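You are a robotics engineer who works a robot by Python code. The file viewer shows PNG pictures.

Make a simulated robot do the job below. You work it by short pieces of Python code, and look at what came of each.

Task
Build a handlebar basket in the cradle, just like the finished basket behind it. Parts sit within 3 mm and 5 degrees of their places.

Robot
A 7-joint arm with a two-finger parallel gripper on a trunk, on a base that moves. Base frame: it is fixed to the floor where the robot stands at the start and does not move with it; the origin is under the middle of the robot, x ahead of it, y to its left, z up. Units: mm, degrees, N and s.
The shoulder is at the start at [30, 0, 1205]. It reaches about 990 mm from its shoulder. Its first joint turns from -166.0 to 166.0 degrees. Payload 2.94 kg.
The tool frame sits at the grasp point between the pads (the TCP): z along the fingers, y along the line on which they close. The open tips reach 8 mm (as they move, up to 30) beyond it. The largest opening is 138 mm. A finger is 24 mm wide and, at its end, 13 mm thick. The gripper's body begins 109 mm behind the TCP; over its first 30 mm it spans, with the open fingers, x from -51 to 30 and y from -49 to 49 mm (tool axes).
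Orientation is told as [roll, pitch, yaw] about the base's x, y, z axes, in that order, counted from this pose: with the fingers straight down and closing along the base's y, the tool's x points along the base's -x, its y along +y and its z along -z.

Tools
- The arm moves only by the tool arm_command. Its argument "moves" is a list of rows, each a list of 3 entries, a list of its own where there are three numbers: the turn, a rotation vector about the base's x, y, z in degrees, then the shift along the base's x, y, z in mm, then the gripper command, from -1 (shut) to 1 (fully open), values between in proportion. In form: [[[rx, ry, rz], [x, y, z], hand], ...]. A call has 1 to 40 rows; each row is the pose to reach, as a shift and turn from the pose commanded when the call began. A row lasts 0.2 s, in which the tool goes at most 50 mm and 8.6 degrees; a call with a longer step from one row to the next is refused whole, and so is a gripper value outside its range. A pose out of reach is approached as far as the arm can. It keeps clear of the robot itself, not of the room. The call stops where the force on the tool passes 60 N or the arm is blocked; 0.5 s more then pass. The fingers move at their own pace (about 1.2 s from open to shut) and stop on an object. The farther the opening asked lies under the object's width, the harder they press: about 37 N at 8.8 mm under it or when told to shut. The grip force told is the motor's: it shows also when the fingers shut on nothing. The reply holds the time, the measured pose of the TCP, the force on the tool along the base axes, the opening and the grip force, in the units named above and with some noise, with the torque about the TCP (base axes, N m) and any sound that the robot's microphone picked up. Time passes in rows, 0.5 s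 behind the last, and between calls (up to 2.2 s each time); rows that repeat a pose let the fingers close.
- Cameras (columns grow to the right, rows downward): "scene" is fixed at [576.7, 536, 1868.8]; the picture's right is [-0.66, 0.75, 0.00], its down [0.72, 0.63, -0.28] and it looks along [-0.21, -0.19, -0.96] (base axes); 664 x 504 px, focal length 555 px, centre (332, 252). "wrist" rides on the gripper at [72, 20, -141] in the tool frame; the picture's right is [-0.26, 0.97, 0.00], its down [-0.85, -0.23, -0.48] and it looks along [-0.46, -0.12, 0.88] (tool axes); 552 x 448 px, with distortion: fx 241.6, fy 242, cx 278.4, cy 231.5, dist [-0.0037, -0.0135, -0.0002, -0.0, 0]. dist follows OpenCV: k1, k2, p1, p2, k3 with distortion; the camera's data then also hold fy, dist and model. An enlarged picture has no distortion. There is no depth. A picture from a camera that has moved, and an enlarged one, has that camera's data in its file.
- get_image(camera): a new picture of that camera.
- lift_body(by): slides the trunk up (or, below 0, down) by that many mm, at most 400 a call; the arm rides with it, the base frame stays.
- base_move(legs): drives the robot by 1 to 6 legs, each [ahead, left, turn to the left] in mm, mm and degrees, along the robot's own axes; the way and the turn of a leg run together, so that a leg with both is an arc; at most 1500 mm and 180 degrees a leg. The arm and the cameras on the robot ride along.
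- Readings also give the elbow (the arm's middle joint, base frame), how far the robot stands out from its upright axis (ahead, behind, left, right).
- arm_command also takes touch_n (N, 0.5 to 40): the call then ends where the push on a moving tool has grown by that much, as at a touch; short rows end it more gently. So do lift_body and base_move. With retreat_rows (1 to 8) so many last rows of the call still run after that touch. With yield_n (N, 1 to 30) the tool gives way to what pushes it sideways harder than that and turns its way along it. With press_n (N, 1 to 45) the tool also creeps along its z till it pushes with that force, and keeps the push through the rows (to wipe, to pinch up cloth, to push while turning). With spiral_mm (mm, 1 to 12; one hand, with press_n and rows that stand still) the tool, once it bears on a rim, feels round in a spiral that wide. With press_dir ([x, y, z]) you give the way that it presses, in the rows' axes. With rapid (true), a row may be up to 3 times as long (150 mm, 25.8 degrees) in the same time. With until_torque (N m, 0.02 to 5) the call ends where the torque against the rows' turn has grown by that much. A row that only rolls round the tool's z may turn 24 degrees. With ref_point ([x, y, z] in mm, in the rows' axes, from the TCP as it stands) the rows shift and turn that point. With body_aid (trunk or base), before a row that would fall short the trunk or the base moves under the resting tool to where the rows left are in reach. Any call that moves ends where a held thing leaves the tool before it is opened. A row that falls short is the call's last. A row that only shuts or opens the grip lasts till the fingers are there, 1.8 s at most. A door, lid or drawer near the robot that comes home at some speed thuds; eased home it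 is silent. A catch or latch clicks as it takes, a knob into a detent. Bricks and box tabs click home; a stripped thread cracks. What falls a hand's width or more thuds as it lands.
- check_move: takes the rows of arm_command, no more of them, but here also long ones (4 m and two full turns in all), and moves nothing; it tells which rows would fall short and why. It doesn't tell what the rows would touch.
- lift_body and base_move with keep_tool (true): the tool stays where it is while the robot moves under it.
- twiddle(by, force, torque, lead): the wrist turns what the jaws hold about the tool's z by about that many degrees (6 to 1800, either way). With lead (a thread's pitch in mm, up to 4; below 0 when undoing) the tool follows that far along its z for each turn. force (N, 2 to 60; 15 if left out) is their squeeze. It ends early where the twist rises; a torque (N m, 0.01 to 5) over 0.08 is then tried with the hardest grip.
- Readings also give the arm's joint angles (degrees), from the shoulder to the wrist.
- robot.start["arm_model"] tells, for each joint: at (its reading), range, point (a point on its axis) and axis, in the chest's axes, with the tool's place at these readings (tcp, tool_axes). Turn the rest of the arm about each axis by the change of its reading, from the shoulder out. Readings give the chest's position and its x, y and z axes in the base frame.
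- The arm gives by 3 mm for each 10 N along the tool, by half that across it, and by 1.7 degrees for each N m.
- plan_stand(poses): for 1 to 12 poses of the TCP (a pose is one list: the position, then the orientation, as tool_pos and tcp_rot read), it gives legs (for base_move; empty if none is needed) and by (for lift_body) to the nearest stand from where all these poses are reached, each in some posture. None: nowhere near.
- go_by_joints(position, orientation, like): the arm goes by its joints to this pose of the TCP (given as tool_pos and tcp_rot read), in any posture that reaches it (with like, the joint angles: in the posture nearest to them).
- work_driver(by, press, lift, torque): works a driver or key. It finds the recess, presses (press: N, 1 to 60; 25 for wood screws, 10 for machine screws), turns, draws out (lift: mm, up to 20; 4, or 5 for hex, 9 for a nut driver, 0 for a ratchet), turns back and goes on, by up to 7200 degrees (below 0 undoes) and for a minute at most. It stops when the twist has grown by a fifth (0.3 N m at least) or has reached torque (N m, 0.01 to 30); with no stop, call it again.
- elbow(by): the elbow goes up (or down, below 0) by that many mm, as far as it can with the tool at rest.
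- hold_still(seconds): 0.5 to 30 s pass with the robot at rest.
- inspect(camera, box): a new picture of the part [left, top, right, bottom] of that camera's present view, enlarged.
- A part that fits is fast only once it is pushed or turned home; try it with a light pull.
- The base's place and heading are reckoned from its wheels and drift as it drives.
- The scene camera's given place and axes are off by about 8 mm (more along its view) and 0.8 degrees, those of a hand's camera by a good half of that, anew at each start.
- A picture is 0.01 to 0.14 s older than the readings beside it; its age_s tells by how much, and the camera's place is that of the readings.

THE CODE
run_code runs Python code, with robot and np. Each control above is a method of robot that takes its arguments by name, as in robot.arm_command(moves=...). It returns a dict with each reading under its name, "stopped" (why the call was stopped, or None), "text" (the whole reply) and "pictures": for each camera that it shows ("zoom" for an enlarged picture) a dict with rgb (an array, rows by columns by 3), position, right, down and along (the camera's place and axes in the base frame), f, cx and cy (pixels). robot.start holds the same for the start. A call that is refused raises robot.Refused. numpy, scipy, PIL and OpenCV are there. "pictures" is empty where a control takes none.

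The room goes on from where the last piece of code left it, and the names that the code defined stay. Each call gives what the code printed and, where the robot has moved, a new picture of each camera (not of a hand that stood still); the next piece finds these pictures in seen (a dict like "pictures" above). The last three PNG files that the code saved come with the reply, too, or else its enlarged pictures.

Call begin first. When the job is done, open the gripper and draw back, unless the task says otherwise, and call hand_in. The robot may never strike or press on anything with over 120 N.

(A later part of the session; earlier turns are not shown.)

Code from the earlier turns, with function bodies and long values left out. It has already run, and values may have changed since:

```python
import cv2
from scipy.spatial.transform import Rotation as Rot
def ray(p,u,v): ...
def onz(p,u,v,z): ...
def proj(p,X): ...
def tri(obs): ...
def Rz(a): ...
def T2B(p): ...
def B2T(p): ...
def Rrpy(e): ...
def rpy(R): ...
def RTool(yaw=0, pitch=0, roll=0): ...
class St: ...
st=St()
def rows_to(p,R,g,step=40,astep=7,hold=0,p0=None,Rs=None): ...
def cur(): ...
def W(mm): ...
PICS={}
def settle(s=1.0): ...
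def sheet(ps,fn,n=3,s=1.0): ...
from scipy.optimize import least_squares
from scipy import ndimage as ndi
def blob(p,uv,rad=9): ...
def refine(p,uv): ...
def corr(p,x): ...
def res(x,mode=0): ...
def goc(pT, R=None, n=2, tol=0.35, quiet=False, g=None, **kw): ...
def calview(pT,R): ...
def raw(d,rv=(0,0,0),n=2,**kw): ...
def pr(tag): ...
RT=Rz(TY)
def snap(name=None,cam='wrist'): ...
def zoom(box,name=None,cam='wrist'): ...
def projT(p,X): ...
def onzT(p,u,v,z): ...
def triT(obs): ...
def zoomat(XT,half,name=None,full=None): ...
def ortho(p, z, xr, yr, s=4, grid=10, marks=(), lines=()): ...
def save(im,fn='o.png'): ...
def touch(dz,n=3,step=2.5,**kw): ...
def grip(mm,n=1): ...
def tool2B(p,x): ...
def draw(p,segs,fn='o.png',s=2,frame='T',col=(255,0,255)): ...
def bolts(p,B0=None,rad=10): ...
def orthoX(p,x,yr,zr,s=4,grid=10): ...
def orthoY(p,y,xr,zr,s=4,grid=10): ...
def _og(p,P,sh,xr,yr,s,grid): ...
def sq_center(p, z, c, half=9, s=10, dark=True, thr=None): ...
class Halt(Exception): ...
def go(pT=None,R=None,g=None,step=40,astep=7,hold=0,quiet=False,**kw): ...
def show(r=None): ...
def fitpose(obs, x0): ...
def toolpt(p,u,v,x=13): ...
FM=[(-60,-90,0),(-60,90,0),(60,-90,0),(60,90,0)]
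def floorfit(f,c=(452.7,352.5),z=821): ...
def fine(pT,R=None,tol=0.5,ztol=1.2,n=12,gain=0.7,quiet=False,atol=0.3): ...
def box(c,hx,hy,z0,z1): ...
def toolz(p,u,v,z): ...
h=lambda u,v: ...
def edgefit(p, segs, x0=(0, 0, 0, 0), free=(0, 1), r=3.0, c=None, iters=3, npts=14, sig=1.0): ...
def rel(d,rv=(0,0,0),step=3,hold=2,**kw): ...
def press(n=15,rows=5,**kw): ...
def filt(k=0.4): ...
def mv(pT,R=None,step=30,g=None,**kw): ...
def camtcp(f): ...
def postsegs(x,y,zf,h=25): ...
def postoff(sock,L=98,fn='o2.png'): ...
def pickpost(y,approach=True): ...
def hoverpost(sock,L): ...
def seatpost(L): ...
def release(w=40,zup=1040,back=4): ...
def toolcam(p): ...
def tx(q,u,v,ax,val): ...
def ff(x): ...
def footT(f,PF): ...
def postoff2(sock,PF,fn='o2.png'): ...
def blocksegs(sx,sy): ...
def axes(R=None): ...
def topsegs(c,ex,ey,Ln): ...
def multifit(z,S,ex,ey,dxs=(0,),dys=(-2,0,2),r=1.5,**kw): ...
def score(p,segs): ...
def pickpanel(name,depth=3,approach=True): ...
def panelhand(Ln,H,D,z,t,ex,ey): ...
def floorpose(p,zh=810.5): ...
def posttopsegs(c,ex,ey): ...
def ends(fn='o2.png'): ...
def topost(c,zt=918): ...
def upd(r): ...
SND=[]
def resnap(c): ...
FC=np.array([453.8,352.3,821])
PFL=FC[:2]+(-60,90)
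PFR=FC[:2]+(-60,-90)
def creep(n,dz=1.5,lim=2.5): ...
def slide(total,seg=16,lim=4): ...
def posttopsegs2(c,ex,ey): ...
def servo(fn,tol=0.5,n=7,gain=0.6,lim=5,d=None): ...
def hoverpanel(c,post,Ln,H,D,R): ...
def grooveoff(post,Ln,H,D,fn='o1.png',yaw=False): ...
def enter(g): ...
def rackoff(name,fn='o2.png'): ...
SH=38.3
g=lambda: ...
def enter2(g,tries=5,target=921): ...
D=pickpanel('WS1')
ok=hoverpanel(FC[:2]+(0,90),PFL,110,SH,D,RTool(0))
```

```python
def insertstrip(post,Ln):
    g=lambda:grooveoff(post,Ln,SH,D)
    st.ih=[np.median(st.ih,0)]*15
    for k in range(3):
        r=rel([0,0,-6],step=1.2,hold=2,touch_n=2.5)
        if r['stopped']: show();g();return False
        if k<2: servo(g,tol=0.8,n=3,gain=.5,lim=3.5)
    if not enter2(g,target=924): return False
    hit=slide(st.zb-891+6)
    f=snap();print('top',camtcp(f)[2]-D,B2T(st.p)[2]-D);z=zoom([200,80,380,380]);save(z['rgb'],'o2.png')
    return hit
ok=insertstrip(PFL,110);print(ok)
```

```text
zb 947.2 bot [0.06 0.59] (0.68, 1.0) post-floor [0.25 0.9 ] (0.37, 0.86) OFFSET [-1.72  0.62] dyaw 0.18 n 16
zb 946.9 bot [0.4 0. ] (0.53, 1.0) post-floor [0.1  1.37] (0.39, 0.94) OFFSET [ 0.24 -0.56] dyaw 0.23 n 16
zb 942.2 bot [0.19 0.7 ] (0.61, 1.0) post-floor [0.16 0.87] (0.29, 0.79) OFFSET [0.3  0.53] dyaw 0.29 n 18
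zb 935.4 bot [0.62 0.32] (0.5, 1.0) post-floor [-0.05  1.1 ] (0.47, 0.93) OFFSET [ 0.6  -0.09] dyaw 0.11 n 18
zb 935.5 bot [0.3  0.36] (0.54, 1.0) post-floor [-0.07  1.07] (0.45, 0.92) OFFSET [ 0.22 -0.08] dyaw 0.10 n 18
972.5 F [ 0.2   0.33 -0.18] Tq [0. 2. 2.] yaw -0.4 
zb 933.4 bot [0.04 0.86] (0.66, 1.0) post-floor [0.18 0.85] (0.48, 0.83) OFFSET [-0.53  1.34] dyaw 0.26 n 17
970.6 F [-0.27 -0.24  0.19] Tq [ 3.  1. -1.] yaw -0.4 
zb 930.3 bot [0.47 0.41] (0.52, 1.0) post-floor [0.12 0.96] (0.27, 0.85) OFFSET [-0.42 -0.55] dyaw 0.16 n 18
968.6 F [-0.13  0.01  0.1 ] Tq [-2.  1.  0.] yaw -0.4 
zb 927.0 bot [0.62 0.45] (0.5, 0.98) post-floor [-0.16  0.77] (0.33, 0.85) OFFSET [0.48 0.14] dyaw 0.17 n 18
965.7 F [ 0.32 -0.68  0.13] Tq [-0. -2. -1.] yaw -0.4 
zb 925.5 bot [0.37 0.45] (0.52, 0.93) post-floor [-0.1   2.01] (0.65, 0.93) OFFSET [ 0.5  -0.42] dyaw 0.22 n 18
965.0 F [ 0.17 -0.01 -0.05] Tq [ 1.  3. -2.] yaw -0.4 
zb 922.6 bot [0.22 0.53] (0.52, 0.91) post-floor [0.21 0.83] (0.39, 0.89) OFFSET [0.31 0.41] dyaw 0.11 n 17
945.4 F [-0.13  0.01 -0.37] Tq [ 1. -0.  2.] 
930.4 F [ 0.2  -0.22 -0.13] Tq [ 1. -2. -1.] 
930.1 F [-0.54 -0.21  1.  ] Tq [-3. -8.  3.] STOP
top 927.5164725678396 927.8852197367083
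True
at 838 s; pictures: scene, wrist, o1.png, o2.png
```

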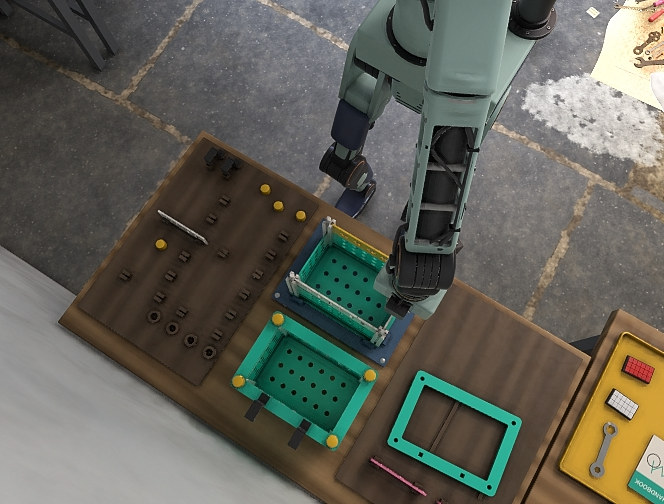

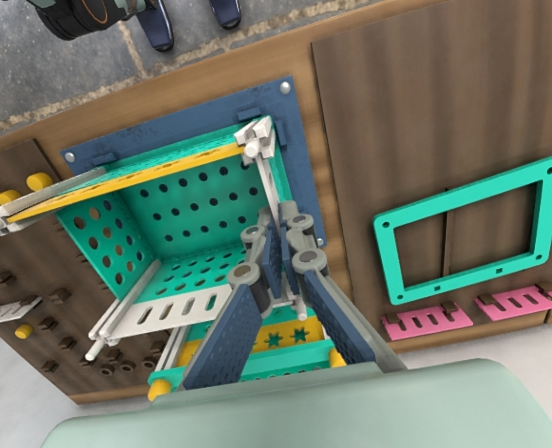

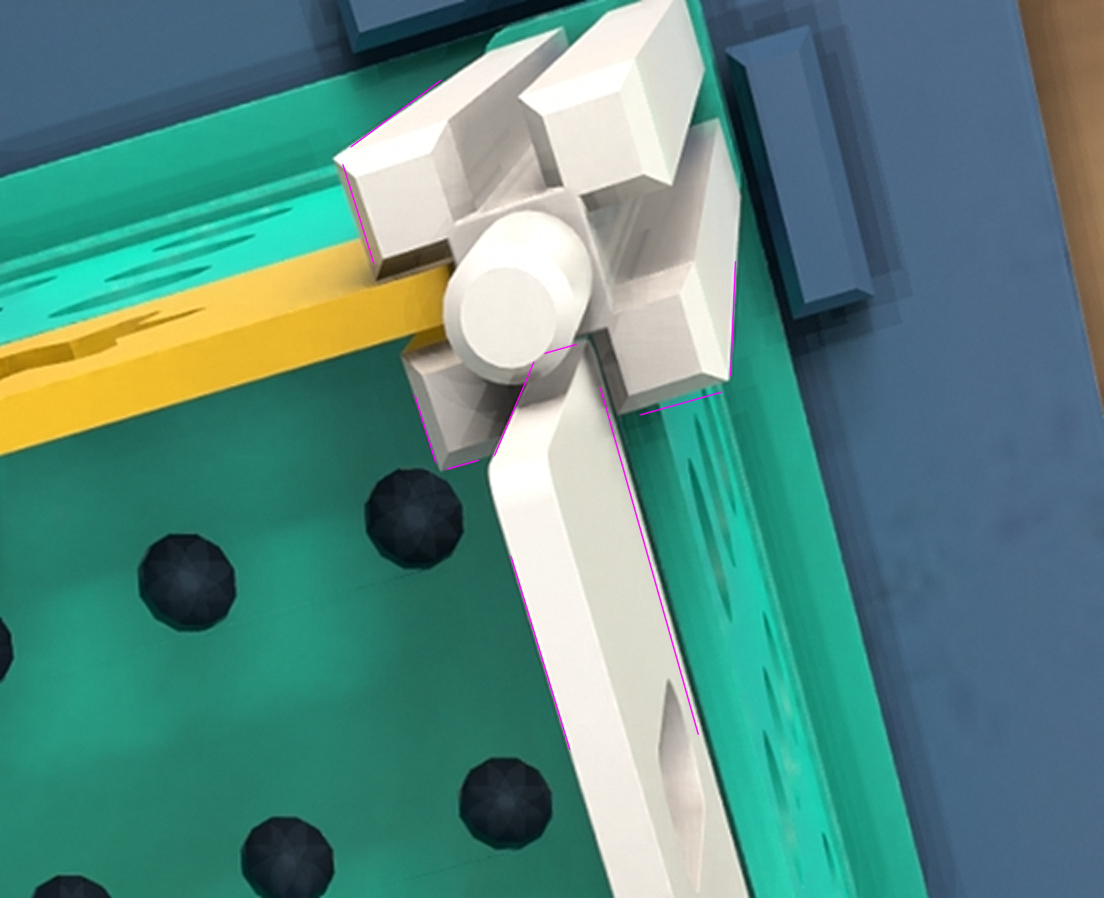

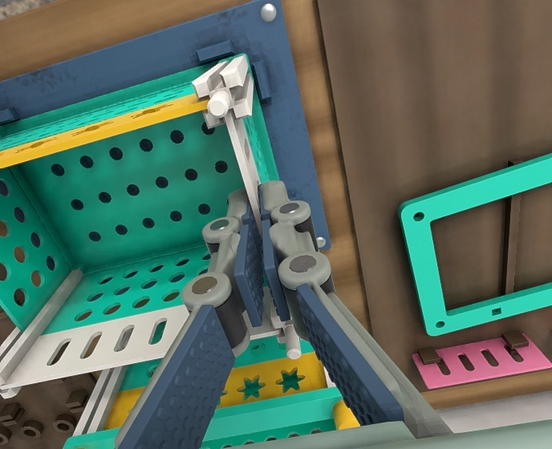

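```python
press(6)
release(w=24,zup=1020,back=1.5)
mv([480,250,1020],RTool(-45))
D=pickpanel('WS2');print(D)
ok=hoverpanel(FC[:2]+(0,-90),PFR,110,SH,D,RTool(0));print(ok)
```

```text
T [452.7 443.3 929.9] rpy [ 0.2  0.1 -0.4] F [-0.5  0.1  5.5] Tq [ 0. -4. -3.] w 2.5 gf 34.3 
T [ 451.7  443.5 1018.6] rpy [ 0.2  0.1 -0.4] F [-0.3  0.5  0.4] Tq [-0. -2.  1.] w 23.9 gf 0.1 
panel off [-1.95  1.74] yaw 0.25 (0.02, 0.93) z 888.8
panel off [-0.46  0.1 ] yaw 0.30 (0.21, 0.81) z 846.4
T [526.8   5.5 845.9] rpy [  0.4   0.  -90.2] F [ 0.2  0.3 -0.7] Tq [ 1. -1.  2.] w 2.7 gf 34.0 
T [525.8   5.  864.3] rpy [  0.4   0.1 -90.2] F [ 1.  -0.8 -0.3] Tq [ 4. -1. -2.] w 2.7 gf 33.4 
2.6542465548277505
zb 951.9 bot [1.35 0.13] (0.31, 1.0) post-floor [-0.24  0.01] (0.27, 1.0) OFFSET [-0.78  1.12] dyaw 0.28 n 18
zb 952.0 bot [1.11 0.14] (0.47, 1.0) post-floor [-0.23  0.03] (0.38, 1.0) OFFSET [-0.68  1.17] dyaw 0.31 n 18
zb 949.6 bot [1.   0.36] (0.47, 1.0) post-floor [-0.02  0.15] (0.3, 1.0) OFFSET [0.04 0.37] dyaw 0.09 n 18
True
at 864 s; pictures: scene, wrist, o2.png, o1.png
```

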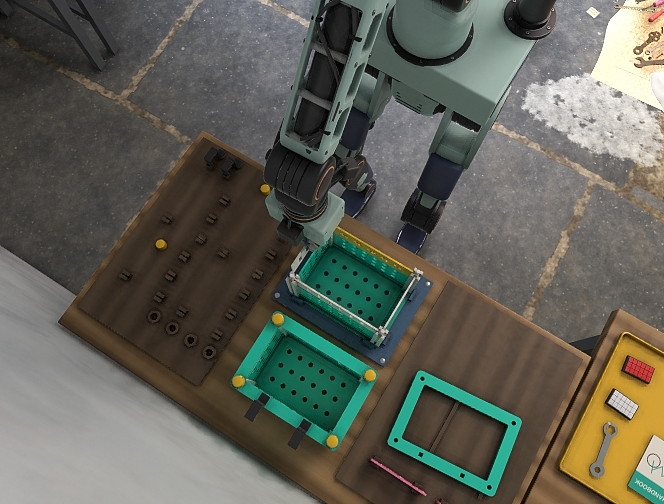

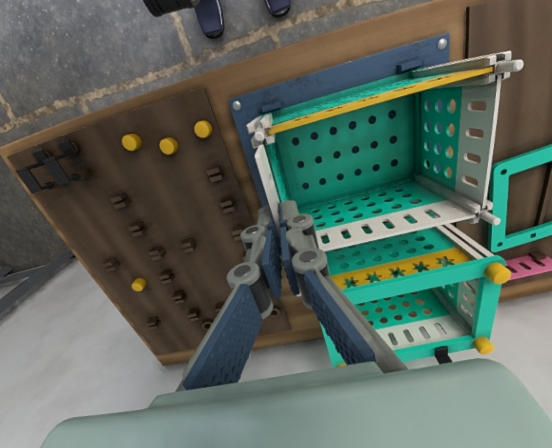

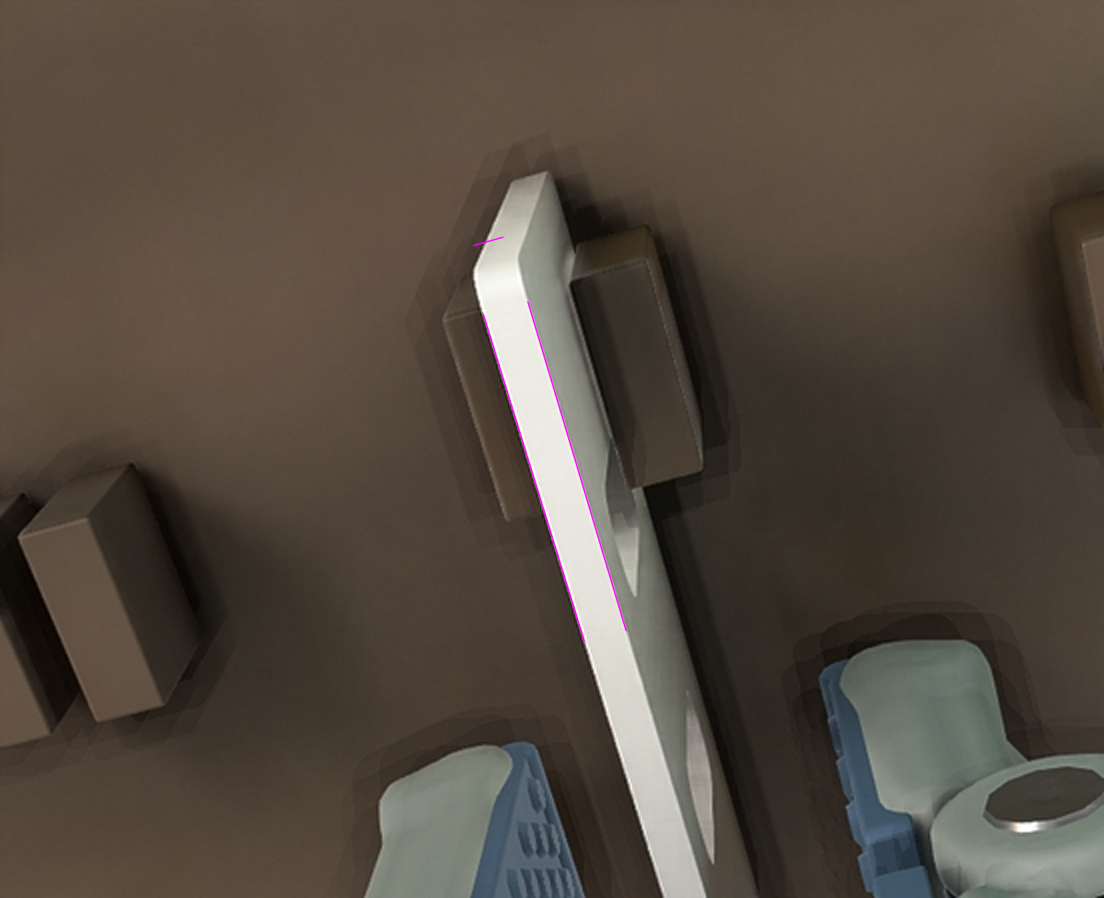

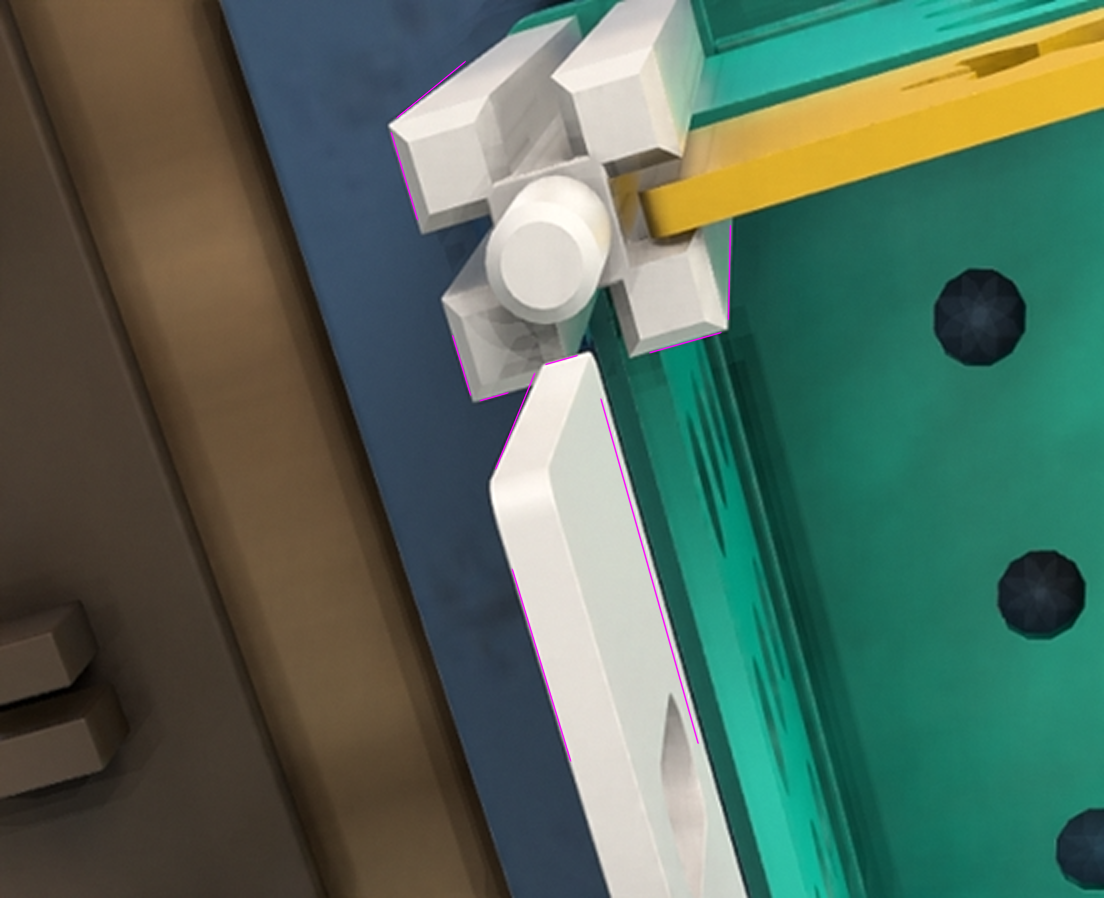

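```python
ok=insertstrip(PFR,110);print(ok)
if ok:
    press(6)
    release(w=24,zup=1020,back=1.5)
    grip(138);mv([500,345,1040],RTool(0));settle(.5)
    f=snap('w0');z=zoomat([453,352,900],150,'w0z',f)
    fp=floorpose(f);print(fp)
    S=[]
    for a in(-60,60):
        for b in(-90,90): c=np.array(fp[:2])+(a,b);S+=box(c,9,9,821,928)[1:2]+[[(c[0],c[1],947)]]
    draw(z,S,'o1.png')
```

```text
zb 946.1 bot [0.92 0.1 ] (0.53, 1.0) post-floor [-0.16 -0.01] (0.33, 1.0) OFFSET [-0.67 -0.73] dyaw 0.25 n 18
zb 946.2 bot [0.95 0.1 ] (0.53, 1.0) post-floor [-0.16 -0.02] (0.33, 1.0) OFFSET [-0.78 -0.78] dyaw 0.24 n 18
zb 944.6 bot [0.95 0.12] (0.56, 1.0) post-floor [0.01 0.52] (0.26, 1.0) OFFSET [-0.09 -0.04] dyaw 0.29 n 18
zb 940.7 bot [0.97 0.13] (0.47, 1.0) post-floor [-0.2  -0.08] (0.34, 1.0) OFFSET [-0.72 -0.65] dyaw 0.26 n 18
zb 939.7 bot [1.04 0.28] (0.51, 1.0) post-floor [-0.06  0.13] (0.31, 1.0) OFFSET [0.11 0.23] dyaw 0.26 n 18
zb 935.4 bot [1.1  0.17] (0.28, 0.96) post-floor [-0.33 -0.48] (0.27, 1.0) OFFSET [0.47 0.27] dyaw 0.07 n 18
973.1 F [ 0.08  0.15 -0.49] Tq [-1. -1. -2.] yaw -0.4 
zb 932.6 bot [ 1.06 -0.04] (0.42, 1.0) post-floor [-0.17  0.08] (0.46, 0.99) OFFSET [0.93 0.82] dyaw 0.27 n 18
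970.2 F [0.05 0.02 0.16] Tq [ 0.  1. -3.] yaw -0.4 
zb 928.1 bot [1.   0.16] (0.81, 0.96) post-floor [0.08 0.51] (0.25, 1.0) OFFSET [ 0.17 -0.26] dyaw 0.21 n 18
967.4 F [-0.28 -0.29 -0.2 ] Tq [-1. -1.  2.] yaw -0.4 
zb 926.4 bot [0.88 0.5 ] (0.34, 0.84) post-floor [-0.12 -0.41] (0.45, 1.0) OFFSET [-1.24  0.37] dyaw 0.21 n 17
965.0 F [-0.04  0.47 -0.27] Tq [-3.  2. -2.] yaw -0.4 
zb 924.0 bot [0.99 0.29] (0.62, 1.0) post-floor [-0.19 -0.06] (0.37, 1.0) OFFSET [-1.03  0.12] dyaw 0.25 n 18
948.2 F [ 0.38 -0.22  0.15] Tq [ 0.  1. -1.] 
932.6 F [-0.33 -0.13 -0.41] Tq [-1.  6. -1.] 
928.7 F [-0.24  0.96  1.5 ] Tq [1. 5. 1.] STOP
top 927.3451535277757 926.0457534451723
True
T [452.6 261.8 928.6] rpy [ 0.3  0.1 -0.4] F [-0.4  0.2  6.1] Tq [ 1.  5. -1.] w 2.7 gf 34.0 
T [ 452.3  264.9 1020.4] rpy [ 0.3  0.  -0.3] F [-0.6  0.7  0.1] Tq [-0.  4.  4.] w 24.0 gf 0.0 
(np.float64(452.82127277542264), np.float64(352.0458721920092), np.float64(-0.05765714720633155), np.float64(0.9990629845312643), 18, np.float64(0.1660742542832736))
at 892 s; pictures: scene, wrist, o2.png, o1.png
```

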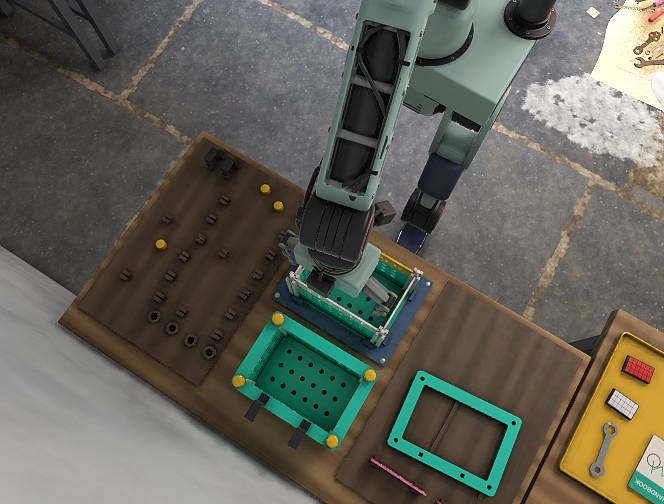

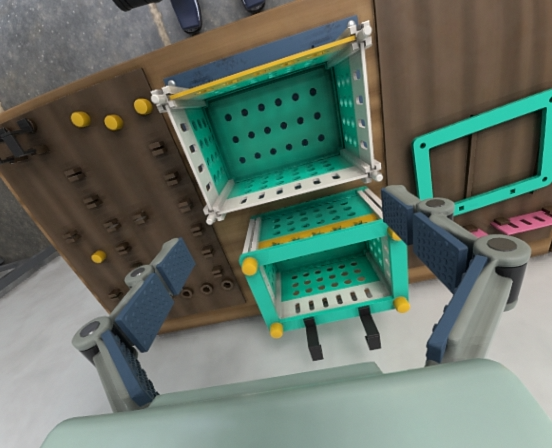

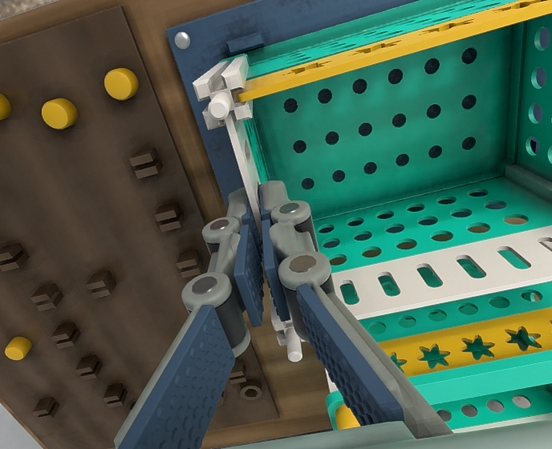

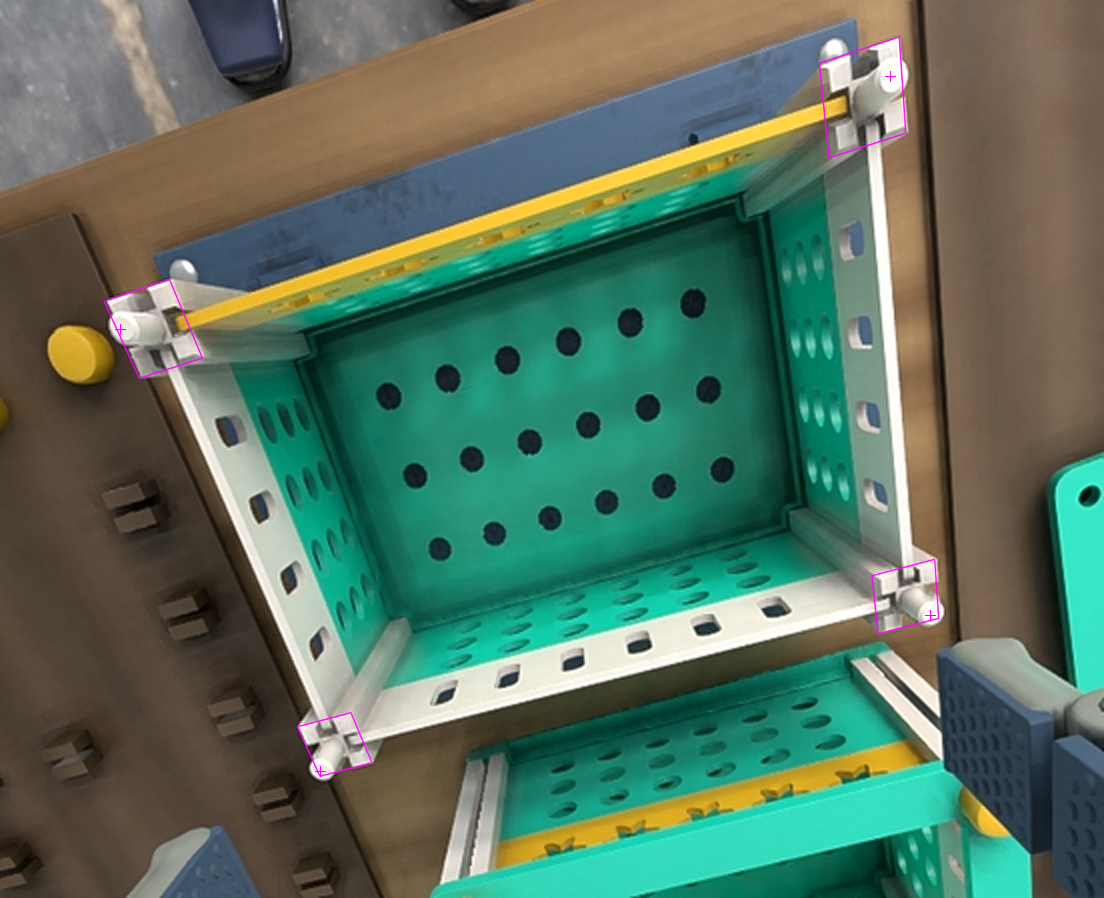

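```python
FC=np.array([453.4,352.4,821]);PBL=FC[:2]+(60,90);PFL=FC[:2]+(-60,90);PFR=FC[:2]+(-60,-90);PBR=FC[:2]+(60,-90)
POSTS=dict(FR=PFR,FL=PFL,BL=PBL,BR=PBR)
grip(0,2)
def pushpin(c,n=8):
    mv([c[0],c[1]-6.5,1000],RTool(0));mv([c[0],c[1]-6.5,982],step=10)
    k=len(SND)
    r=rel([0,0,-16],step=1.2,hold=0,touch_n=4);show()
    if len(SND)==k: press(n,rows=3)
    rel([0,0,6]);st.cp=st.p.copy();rel([0,0,22],step=10)
    return SND[k:]
for k,c in POSTS.items(): print(k,pushpin(c))
```

```text
## t=898.6 heard: snap
T [391.5 256.2 973.3] rpy [ 0.4  0.  -0.4] F [ 0.  -1.1  1. ] Tq [-1.  3.  3.] w 0.0 gf 26.7 STOP stopped in row 9: the force on the tool changed by as much as was asked; the commanded pose now lies on the row's line, as far along as the tool got
    ['heard: snap']
FR [(898.6, 'heard: snap')]
  ## t=906.0 heard: snap
T [392.2 435.3 972.9] rpy [ 0.4  0.1 -0.4] F [ 1.  -0.2  1.1] Tq [-3.  2.  1.] w 0.0 gf 26.2 STOP stopped in row 12: the force on the tool changed by as much as was asked; the commanded pose now lies on the row's line, as far along as the tool got
    ['heard: snap']
FL [(906.0, 'heard: snap')]
  ## t=912.6 heard: snap
T [512.9 434.8 973.1] rpy [ 0.4  0.1 -0.4] F [ 0.  -0.3  0.3] Tq [-2.  0.  3.] w 0.0 gf 26.5 STOP stopped in row 10: the force on the tool changed by as much as was asked; the commanded pose now lies on the row's line, as far along as the tool got
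    ['heard: snap']
BL [(912.6, 'heard: snap')]
  ## t=919.7 heard: snap
T [513.7 255.6 973.6] rpy [ 0.4  0.1 -0.4] F [ 0.  -0.4  1.1] Tq [ 2.  1. -3.] w 0.0 gf 26.3 STOP stopped in row 10: the force on the tool changed by as much as was asked; the commanded pose now lies on the row's line, as far along as the tool got
    ['heard: snap']
BR [(919.7, 'heard: snap')]
at 922 s; pictures: scene, wrist
```

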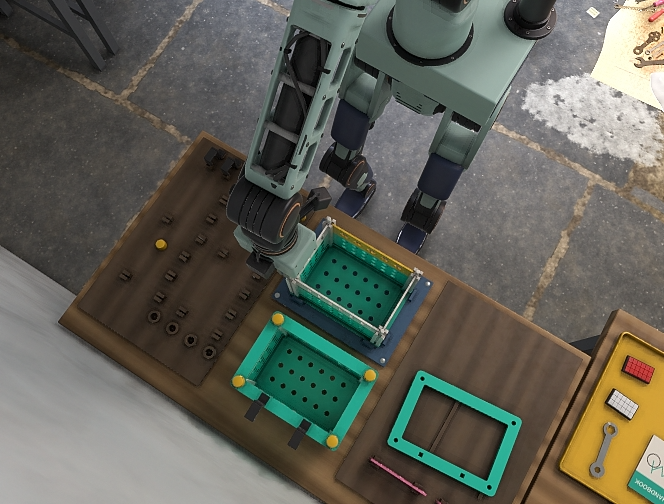

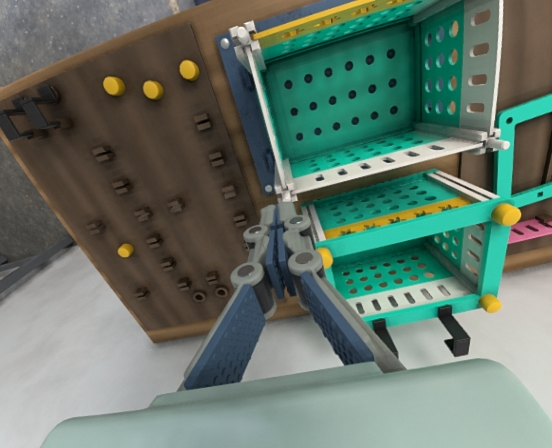

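```python
mv([513,256,1030],g=1)
mv([500,600,1030],RTool(0));mv([540,640,930]);settle(.5)
f=snap('r0');z=zoomat([575,642,820],135,'r0z',f);save(cv2.resize(z['rgb'],None,fx=2,fy=2,interpolation=cv2.INTER_CUBIC),'o1.png')
mv([560,700,960],RTool(-45));mv([575,700,930],RTool(-90));settle(.5)
f=snap('r1');z=zoomat([580,650,820],135,'r1z',f);save(cv2.resize(z['rgb'],None,fx=2,fy=2,interpolation=cv2.INTER_CUBIC),'o2.png')
save(ortho(PICS['r0z'],821.5,(490,670),(520,770),4.4),'o3.png')
print(st.r['joint angles']);show()
```

```text
[-44.0, 73.1, -10.1, 35.2, 9.8, 71.9, 127.5]
T [574.6 699.  929.9] rpy [  0.4   0.  -90.1] F [ 0.4 -0.6  0.3] Tq [-2. -1. -4.] w 138.4 gf 0.1
at 932 s; pictures: scene, wrist, o1.png, o2.png, o3.png
```

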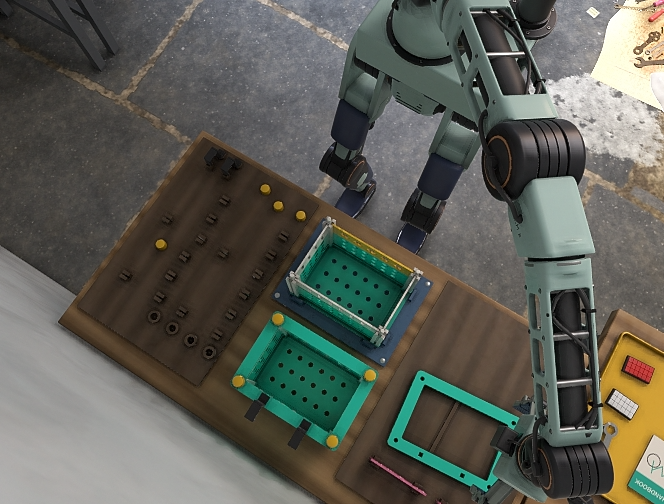

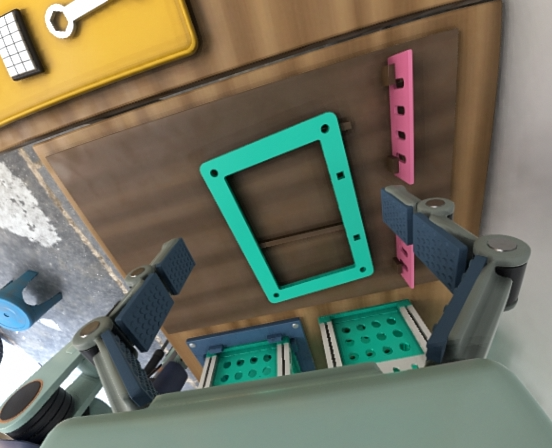

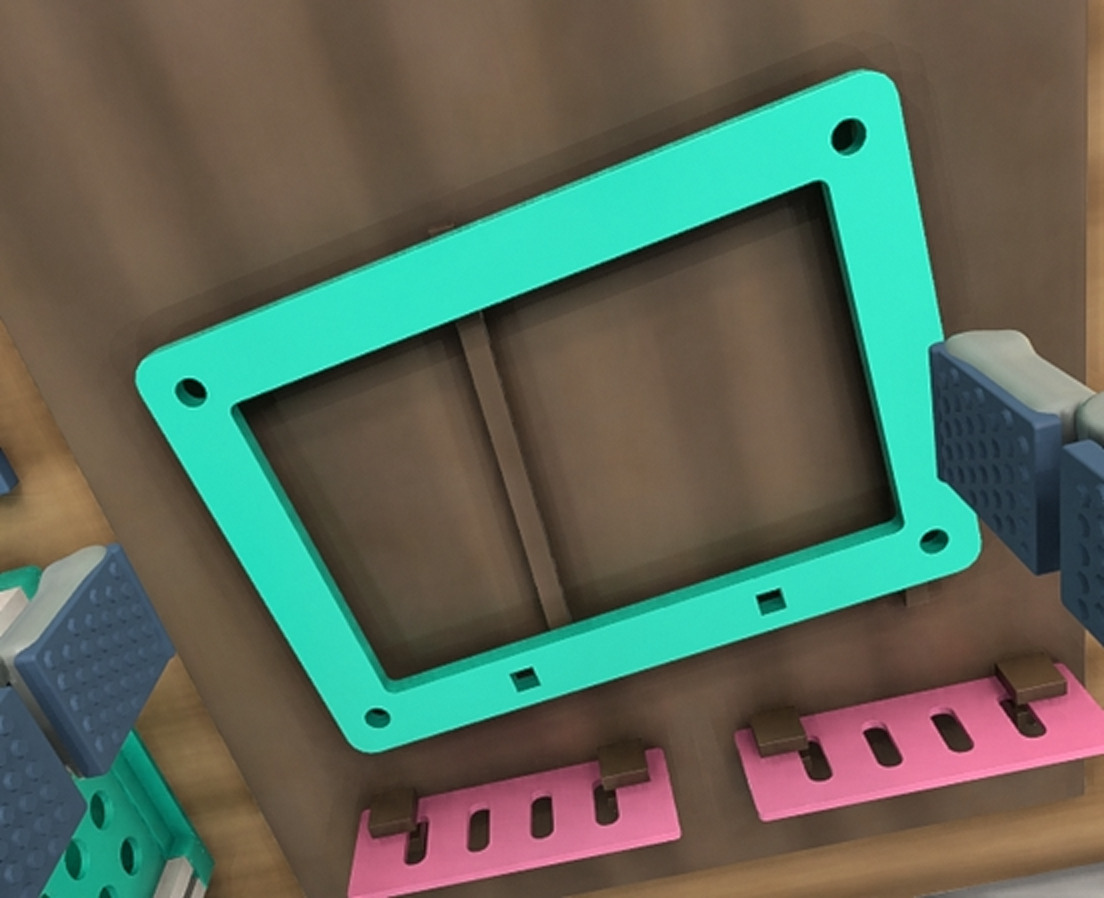

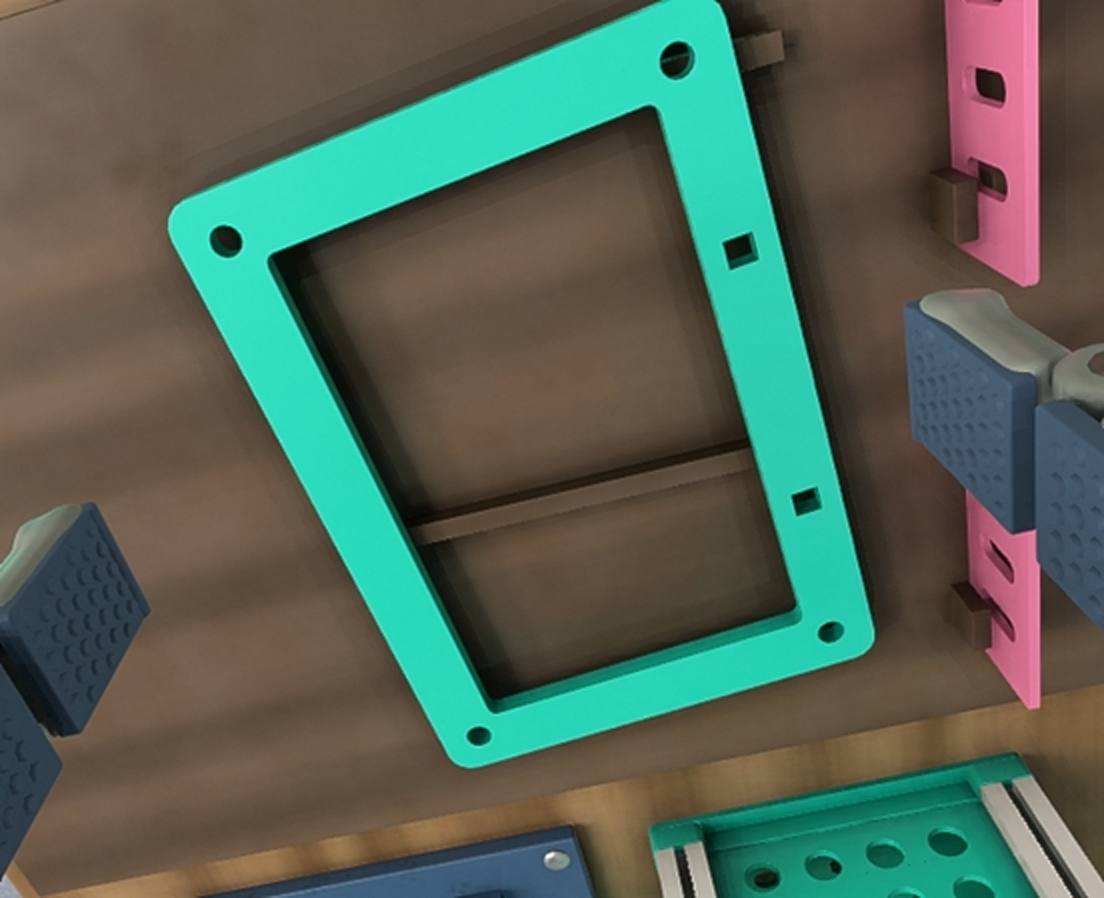

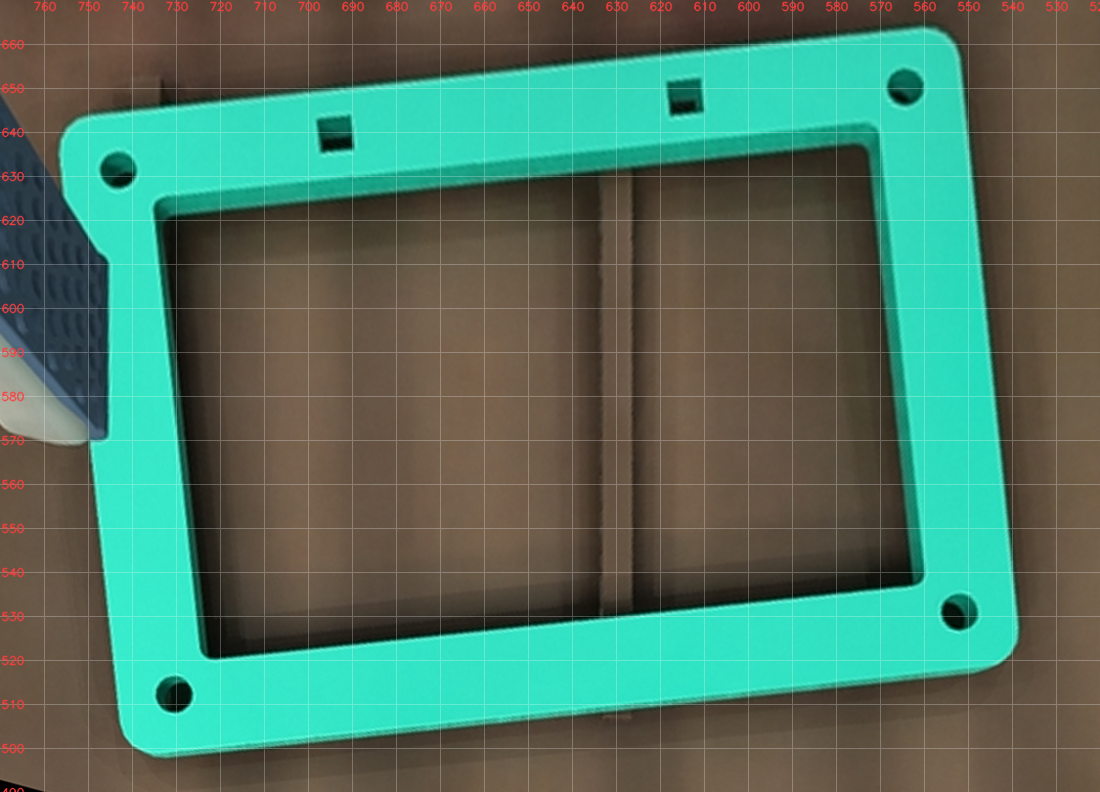

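```python
def holec(p,z,c,half=7.5,s=12):
    im=ortho(p,z,(c[0]-half,c[0]+half),(c[1]-half,c[1]+half),s,grid=0).astype(float)
    ring=np.concatenate([im[:6].reshape(-1,3),im[-6:].reshape(-1,3),im[:,:6].reshape(-1,3),im[:,-6:].reshape(-1,3)]);top=np.median(ring,0)
    m=np.linalg.norm(im-top,axis=2)>0.2*np.linalg.norm(top)
    l,n=ndi.label(m)
    if n==0: return None
    sz=ndi.sum(m,l,range(1,n+1));m=ndi.binary_fill_holes(l==1+int(np.argmax(sz)))
    cnt=max(cv2.findContours(m.astype(np.uint8),cv2.RETR_EXTERNAL,cv2.CHAIN_APPROX_NONE)[0],key=len)[:,0].astype(float)
    f=lambda x:np.hypot(cnt[:,0]-x[0],cnt[:,1]-x[1])-x[2]
    r=least_squares(f,[*cnt.mean(0),4.2*s],loss='cauchy',f_scale=1.0)
    return np.array([c[0]+half-r.x[1]/s,c[1]+half-r.x[0]/s,2*r.x[2]/s,np.median(np.abs(r.fun))/s])
def rimfit(p,x0,which=range(4),verbose=True):
    x0=np.array(x0,float);R=Rot.from_rotvec(np.radians(x0[3:])).as_matrix();obs=[]
    for i in which:
        m=FM[i];c=x0[:3]+R@np.array(m,float);q=holec(p,c[2],c[:2])
        if verbose: print('  ',m,q)
        if q is not None and 7.5<q[2]<9.3 and q[3]<0.2: obs.append((p,m,projT(p,[q[0],q[1],c[2]])[0]))
    return obs
X0=[581.2,647.6,821.5,0,0,6]
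o0=rimfit(PICS['r0z'],X0);o1=rimfit(PICS['r1z'],X0)
print(fitpose(o0,X0),fitpose(o1,X0));RP,e=fitpose(o0+o1,X0);print(RP,e)
Rr=Rz(RP[5]);gp=RP[:3]+Rr@[-62.5,9,0];print(gp)
grip(44)
mv([gp[0],gp[1],900],RTool(-90+RP[5]));mv([gp[0],gp[1],862],step=10);settle(.5)
f=snap('r2');o2=rimfit(f,RP);print(fitpose(o2,RP),camtcp(f))
```

```text
(-60, -90, 0) [530.95 552.08   8.4    0.04]
   (-60, 90, 0) [512.23 730.52   8.44   0.03]
   (60, -90, 0) [650.24 564.36   8.4    0.03]
   (60, 90, 0) [631.36 743.22   8.39   0.04]
   (-60, -90, 0) [532.05 553.56   8.4    0.05]
   (-60, 90, 0) [513.76 731.14   8.39   0.03]
   (60, -90, 0) [650.51 565.75   8.36   0.04]
   (60, 90, 0) [631.81 743.43   8.34   0.03]
(array([581.43, 647.54, 820.91,  -0.03,  -0.2 ,   5.99]), np.float64(0.0657920991823387)) (array([581.89, 647.34, 819.12,  -0.19,  -0.11,   5.96]), np.float64(0.04203285161761738))
[581.8  647.57 820.04  -0.01  -0.33   5.98] 0.4249782561630383
[518.7  650.01 820.04]
   (-60, -90, 0) [531.71 550.42   8.73   0.05]
   (-60, 90, 0) [512.99 730.61   8.64   0.03]
   (60, -90, 0) [651.62 563.61   8.6    0.04]
   (60, 90, 0) [632.29 743.18   8.51   0.04]
(array([582.08, 647.4 , 820.61,  -0.27,  -0.07,   5.99]), np.float64(0.05283340609499769)) [518.97 650.15 861.87]
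at 936 s; pictures: scene, wrist
```

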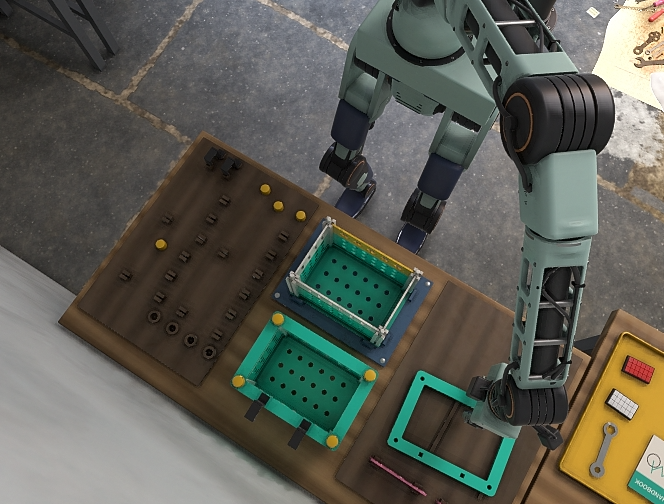

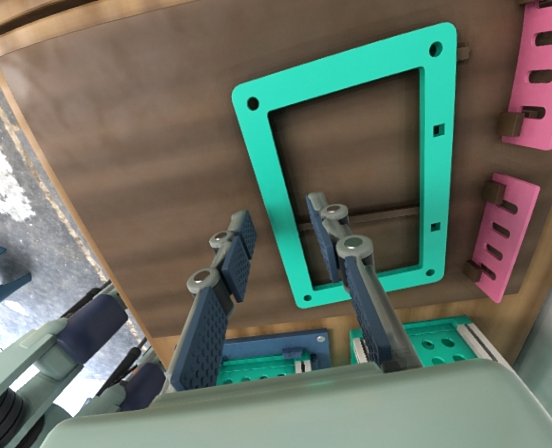

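```python
grip(34)
r=rel([0.3,0,-34],step=2,hold=0,touch_n=3);show()
rel([0,0,2]);
def rimrel(f,x0):
    o=rimfit(f,x0,verbose=False);x,e=fitpose(o,x0);return x,e,len(o)
for i in range(4):
    f=snap();x,e,n=rimrel(f,RP);t=camtcp(f);d=(x[:3]+Rz(x[5])@[-62.5,9,0]-t);print(x,e,n,d)
    if abs(d[0])<0.7: break
    rel([.7*d[0],0,0])
grip(0,1);show()
r=rel([0,0,15],step=2,hold=0,touch_n=8);show()
settle(1);print(st.r.get('mean force'))
f=snap('r3');x,e,n=rimrel(f,x+[0,0,14,0,0,0]);print(x,e,n,camtcp(f))
```

```text
T [518.4 649.6 835.9] rpy [  0.3   0.  -84.4] F [ 0.3 -0.8  0.6] Tq [-4.  3.  1.] w 33.9 gf 0.1 STOP stopped in row 16: the force on the tool changed by as much as was asked; the commanded pose now lies on the row's line, as far along as the tool got
[581.29 647.94 820.13  -0.17  -0.07   5.99] 0.04639880125281509 4 [  0.99   0.03 -16.55]
[581.46 647.37 820.79  -0.32  -0.08   6.  ] 0.06235172493015089 4 [ -0.01  -0.85 -16.48]
T [519.1 650.  837.7] rpy [  0.5   0.1 -84.4] F [-0.7  0.2 -0.3] Tq [-2.  5.  3.] w 19.8 gf 37.2 
T [518.2 650.7 852.6] rpy [  0.3   0.1 -84.2] F [ 0.4 -0.4 -0.2] Tq [-1. 10.  1.] w 19.8 gf 37.1 
[0.04, 0.06, -1.06]
[581.48 647.5  835.13  -0.19  -0.03   5.82] 0.06131875082495247 4 [517.83 650.3  851.81]
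at 945 s; pictures: scene, wrist
```

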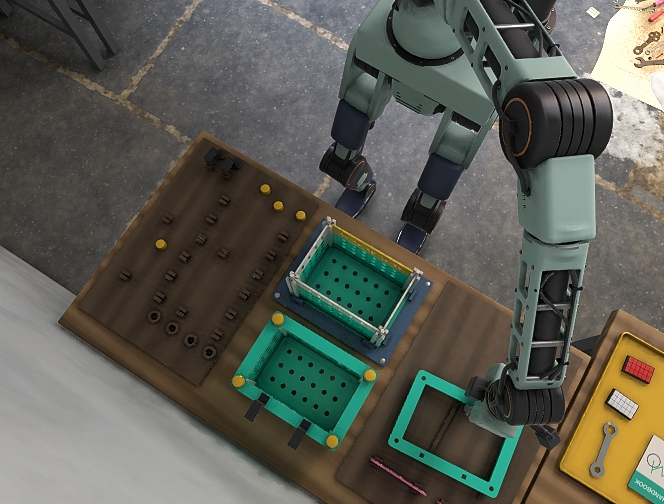

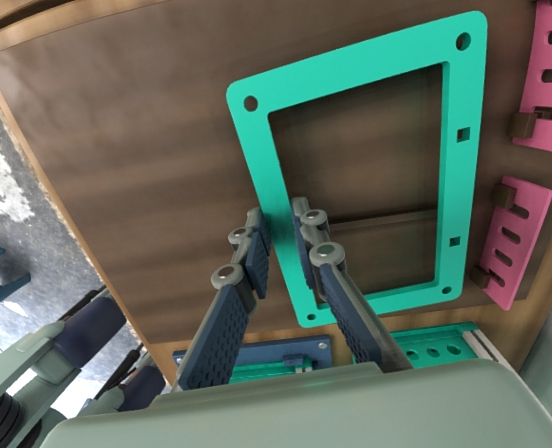

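```python
def inhand(f,x):
    R=Rot.from_rotvec(np.radians(x[3:])).as_matrix();Rt=RT.T@f['tR']
    return Rt.T@(x[:3]-camtcp(f)),Rt.T@R
def fromhand(f,h_):
    Rt=RT.T@f['tR'];return np.r_[camtcp(f)+Rt@h_[0],Rot.from_matrix(Rt@h_[1]).as_rotvec(degrees=True)]
RH=inhand(f,x);print(RH[0])
settle(3);f=snap();x,e,n=rimrel(f,fromhand(f,RH));print(inhand(f,x)[0],x[3:])
Rt=RT@RH[1].T   # tool orientation that makes the rim level and square
print(rpy(RT.T@Rt))
tgt=np.array([FC[0],FC[1],961])-B2T(Rt@RH[0]);print(tgt)
mv([518,650,900],step=12);mv([420,630,1005],Rt,step=18);mv([tgt[0],tgt[1],1005],step=18);mv(tgt+[0,0,3],step=6);show()
f=snap('r4');x,e,n=rimrel(f,fromhand(f,RH));print(inhand(f,x)[0],x,e,n);print(floorpose(f))
z=zoomat([393,442,950],46,None,f);save(z['rgb'],'o1.png')
```

```text
[-9.3  62.95 16.99]
[-9.32 62.95 17.  ] [-0.19 -0.02  5.81]
[  0.28   0.29 -89.97]
[390.37 361.58 977.73]
T [392.  362.8 980.3] rpy [  0.8   0.3 -90.3] F [-0.2  0.4 -0.7] Tq [6. 6. 0.] w 19.8 gf 37.1 
[-9.52 62.86 16.88] [453.55 353.34 963.64  -0.05  -0.45  -0.3 ] 0.08363022683291821 4
(np.float64(454.1358964297376), np.float64(353.8894936015361), np.float64(-0.0703019669602182), np.float64(1.0018718399831779), 16, np.float64(0.1656721309895488))
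at 957 s; pictures: scene, wrist, o1.png
```

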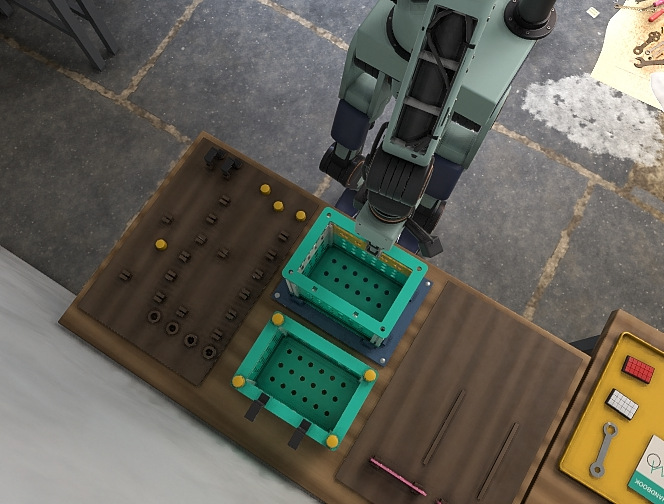

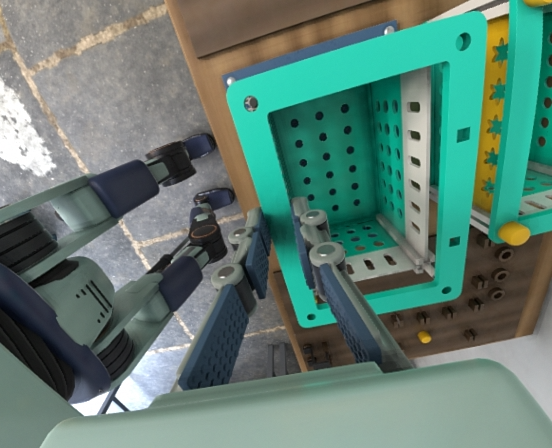

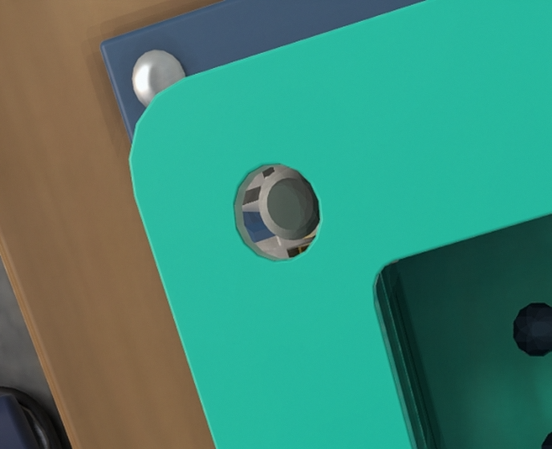

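```python
def circ(c,r,n=10,a0=0,a1=360):
    A=np.radians(np.linspace(a0,a1,n+1));P=[np.array([c[0]+r*np.cos(a),c[1]+r*np.sin(a),c[2]]) for a in A]
    return [[P[i],P[i+1]] for i in range(n)]
EX=np.array([1.,0,0]);EY=np.array([0,1.,0])
def rimoff(fn='o1.png'):
    f=snap();x=fromhand(f,RH);x,e,n=rimrel(f,x)
    R=Rot.from_rotvec(np.radians(x[3:])).as_matrix();hFL=x[:3]+R@np.array([-60,90,0.])
    fp=floorpose(f);pe=np.array(fp[:2])+Rz(fp[2])[:2,:2]@np.array([-60,90.])
    z=zoomat(hFL,46,None,f);q=holec(z,hFL[2],hFL[:2])
    c,oc,ec=multifit(z,circ([*pe,947],2.75),EX,EY,dxs=(-1,0,1),dys=(-1,0,1),r=0.7,npts=4)
    dFL=pe+c[:2]-q[:2];dy=fp[2]-x[5]
    dC=dFL+(np.array(fp[:2])-pe)-(x[:2]-hFL[:2])
    draw(z,oc+circ([q[0],q[1],hFL[2]],4.2,16),fn,s=1)
    print('top %.1f'%x[2],'tilt',x[3:5],'pin-floor',c[:2],ec,'dFL',dFL,'dC',dC,'dyaw %.2f'%dy,n,fp[4])
    st.zr=x[2];st.dyaw=dy
    return dC
d=rimoff()
rel([d[0]*.7,d[1]*.7,957.5-st.zr],rv=[0,0.3,st.dyaw*.8],step=2)
ok=servo(rimoff,tol=0.5,n=7,gain=.55);print(ok)
```

```text
top 963.6 tilt [-0.05 -0.45] pin-floor [0.55 0.1 ] (0.63, 0.88) dFL [0.58 0.69] dC [0.95 0.93] dyaw 0.23 4 16
top 956.0 tilt [-0.   -0.36] pin-floor [ 1.17 -0.16] (0.54, 0.55) dFL [ 0.8  -0.39] dC [ 0.57 -0.54] dyaw -0.15 4 17
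top 956.1 tilt [-0.   -0.34] pin-floor [ 1.17 -0.21] (0.57, 0.5) dFL [ 0.89 -0.41] dC [ 0.6  -0.61] dyaw -0.19 4 17
top 958.0 tilt [ 0.05 -0.41] pin-floor [ 1.01 -0.91] (0.38, 0.7) dFL [ 0.68 -0.83] dC [ 0.37 -1.04] dyaw -0.20 4 17
top 957.2 tilt [-0.03 -0.42] pin-floor [0.9  0.44] (0.63, 0.62) dFL [-0.15  1.77] dC [-0.48  1.54] dyaw -0.21 4 15
top 957.8 tilt [-0.06 -0.34] pin-floor [0.48 0.08] (1.32, 0.88) dFL [-0.18  0.  ] dC [-0.47 -0.19] dyaw -0.18 4 17
top 956.8 tilt [-0.03 -0.31] pin-floor [1.12 0.59] (0.96, 0.9) dFL [-0.47  0.37] dC [-0.76  0.17] dyaw -0.19 4 16
top 958.0 tilt [-0.05 -0.36] pin-floor [0.91 1.14] (1.09, 0.9) dFL [ 0.05 -0.26] dC [-0.26 -0.47] dyaw -0.20 4 16
False
at 962 s; pictures: scene, wrist, o1.png
```

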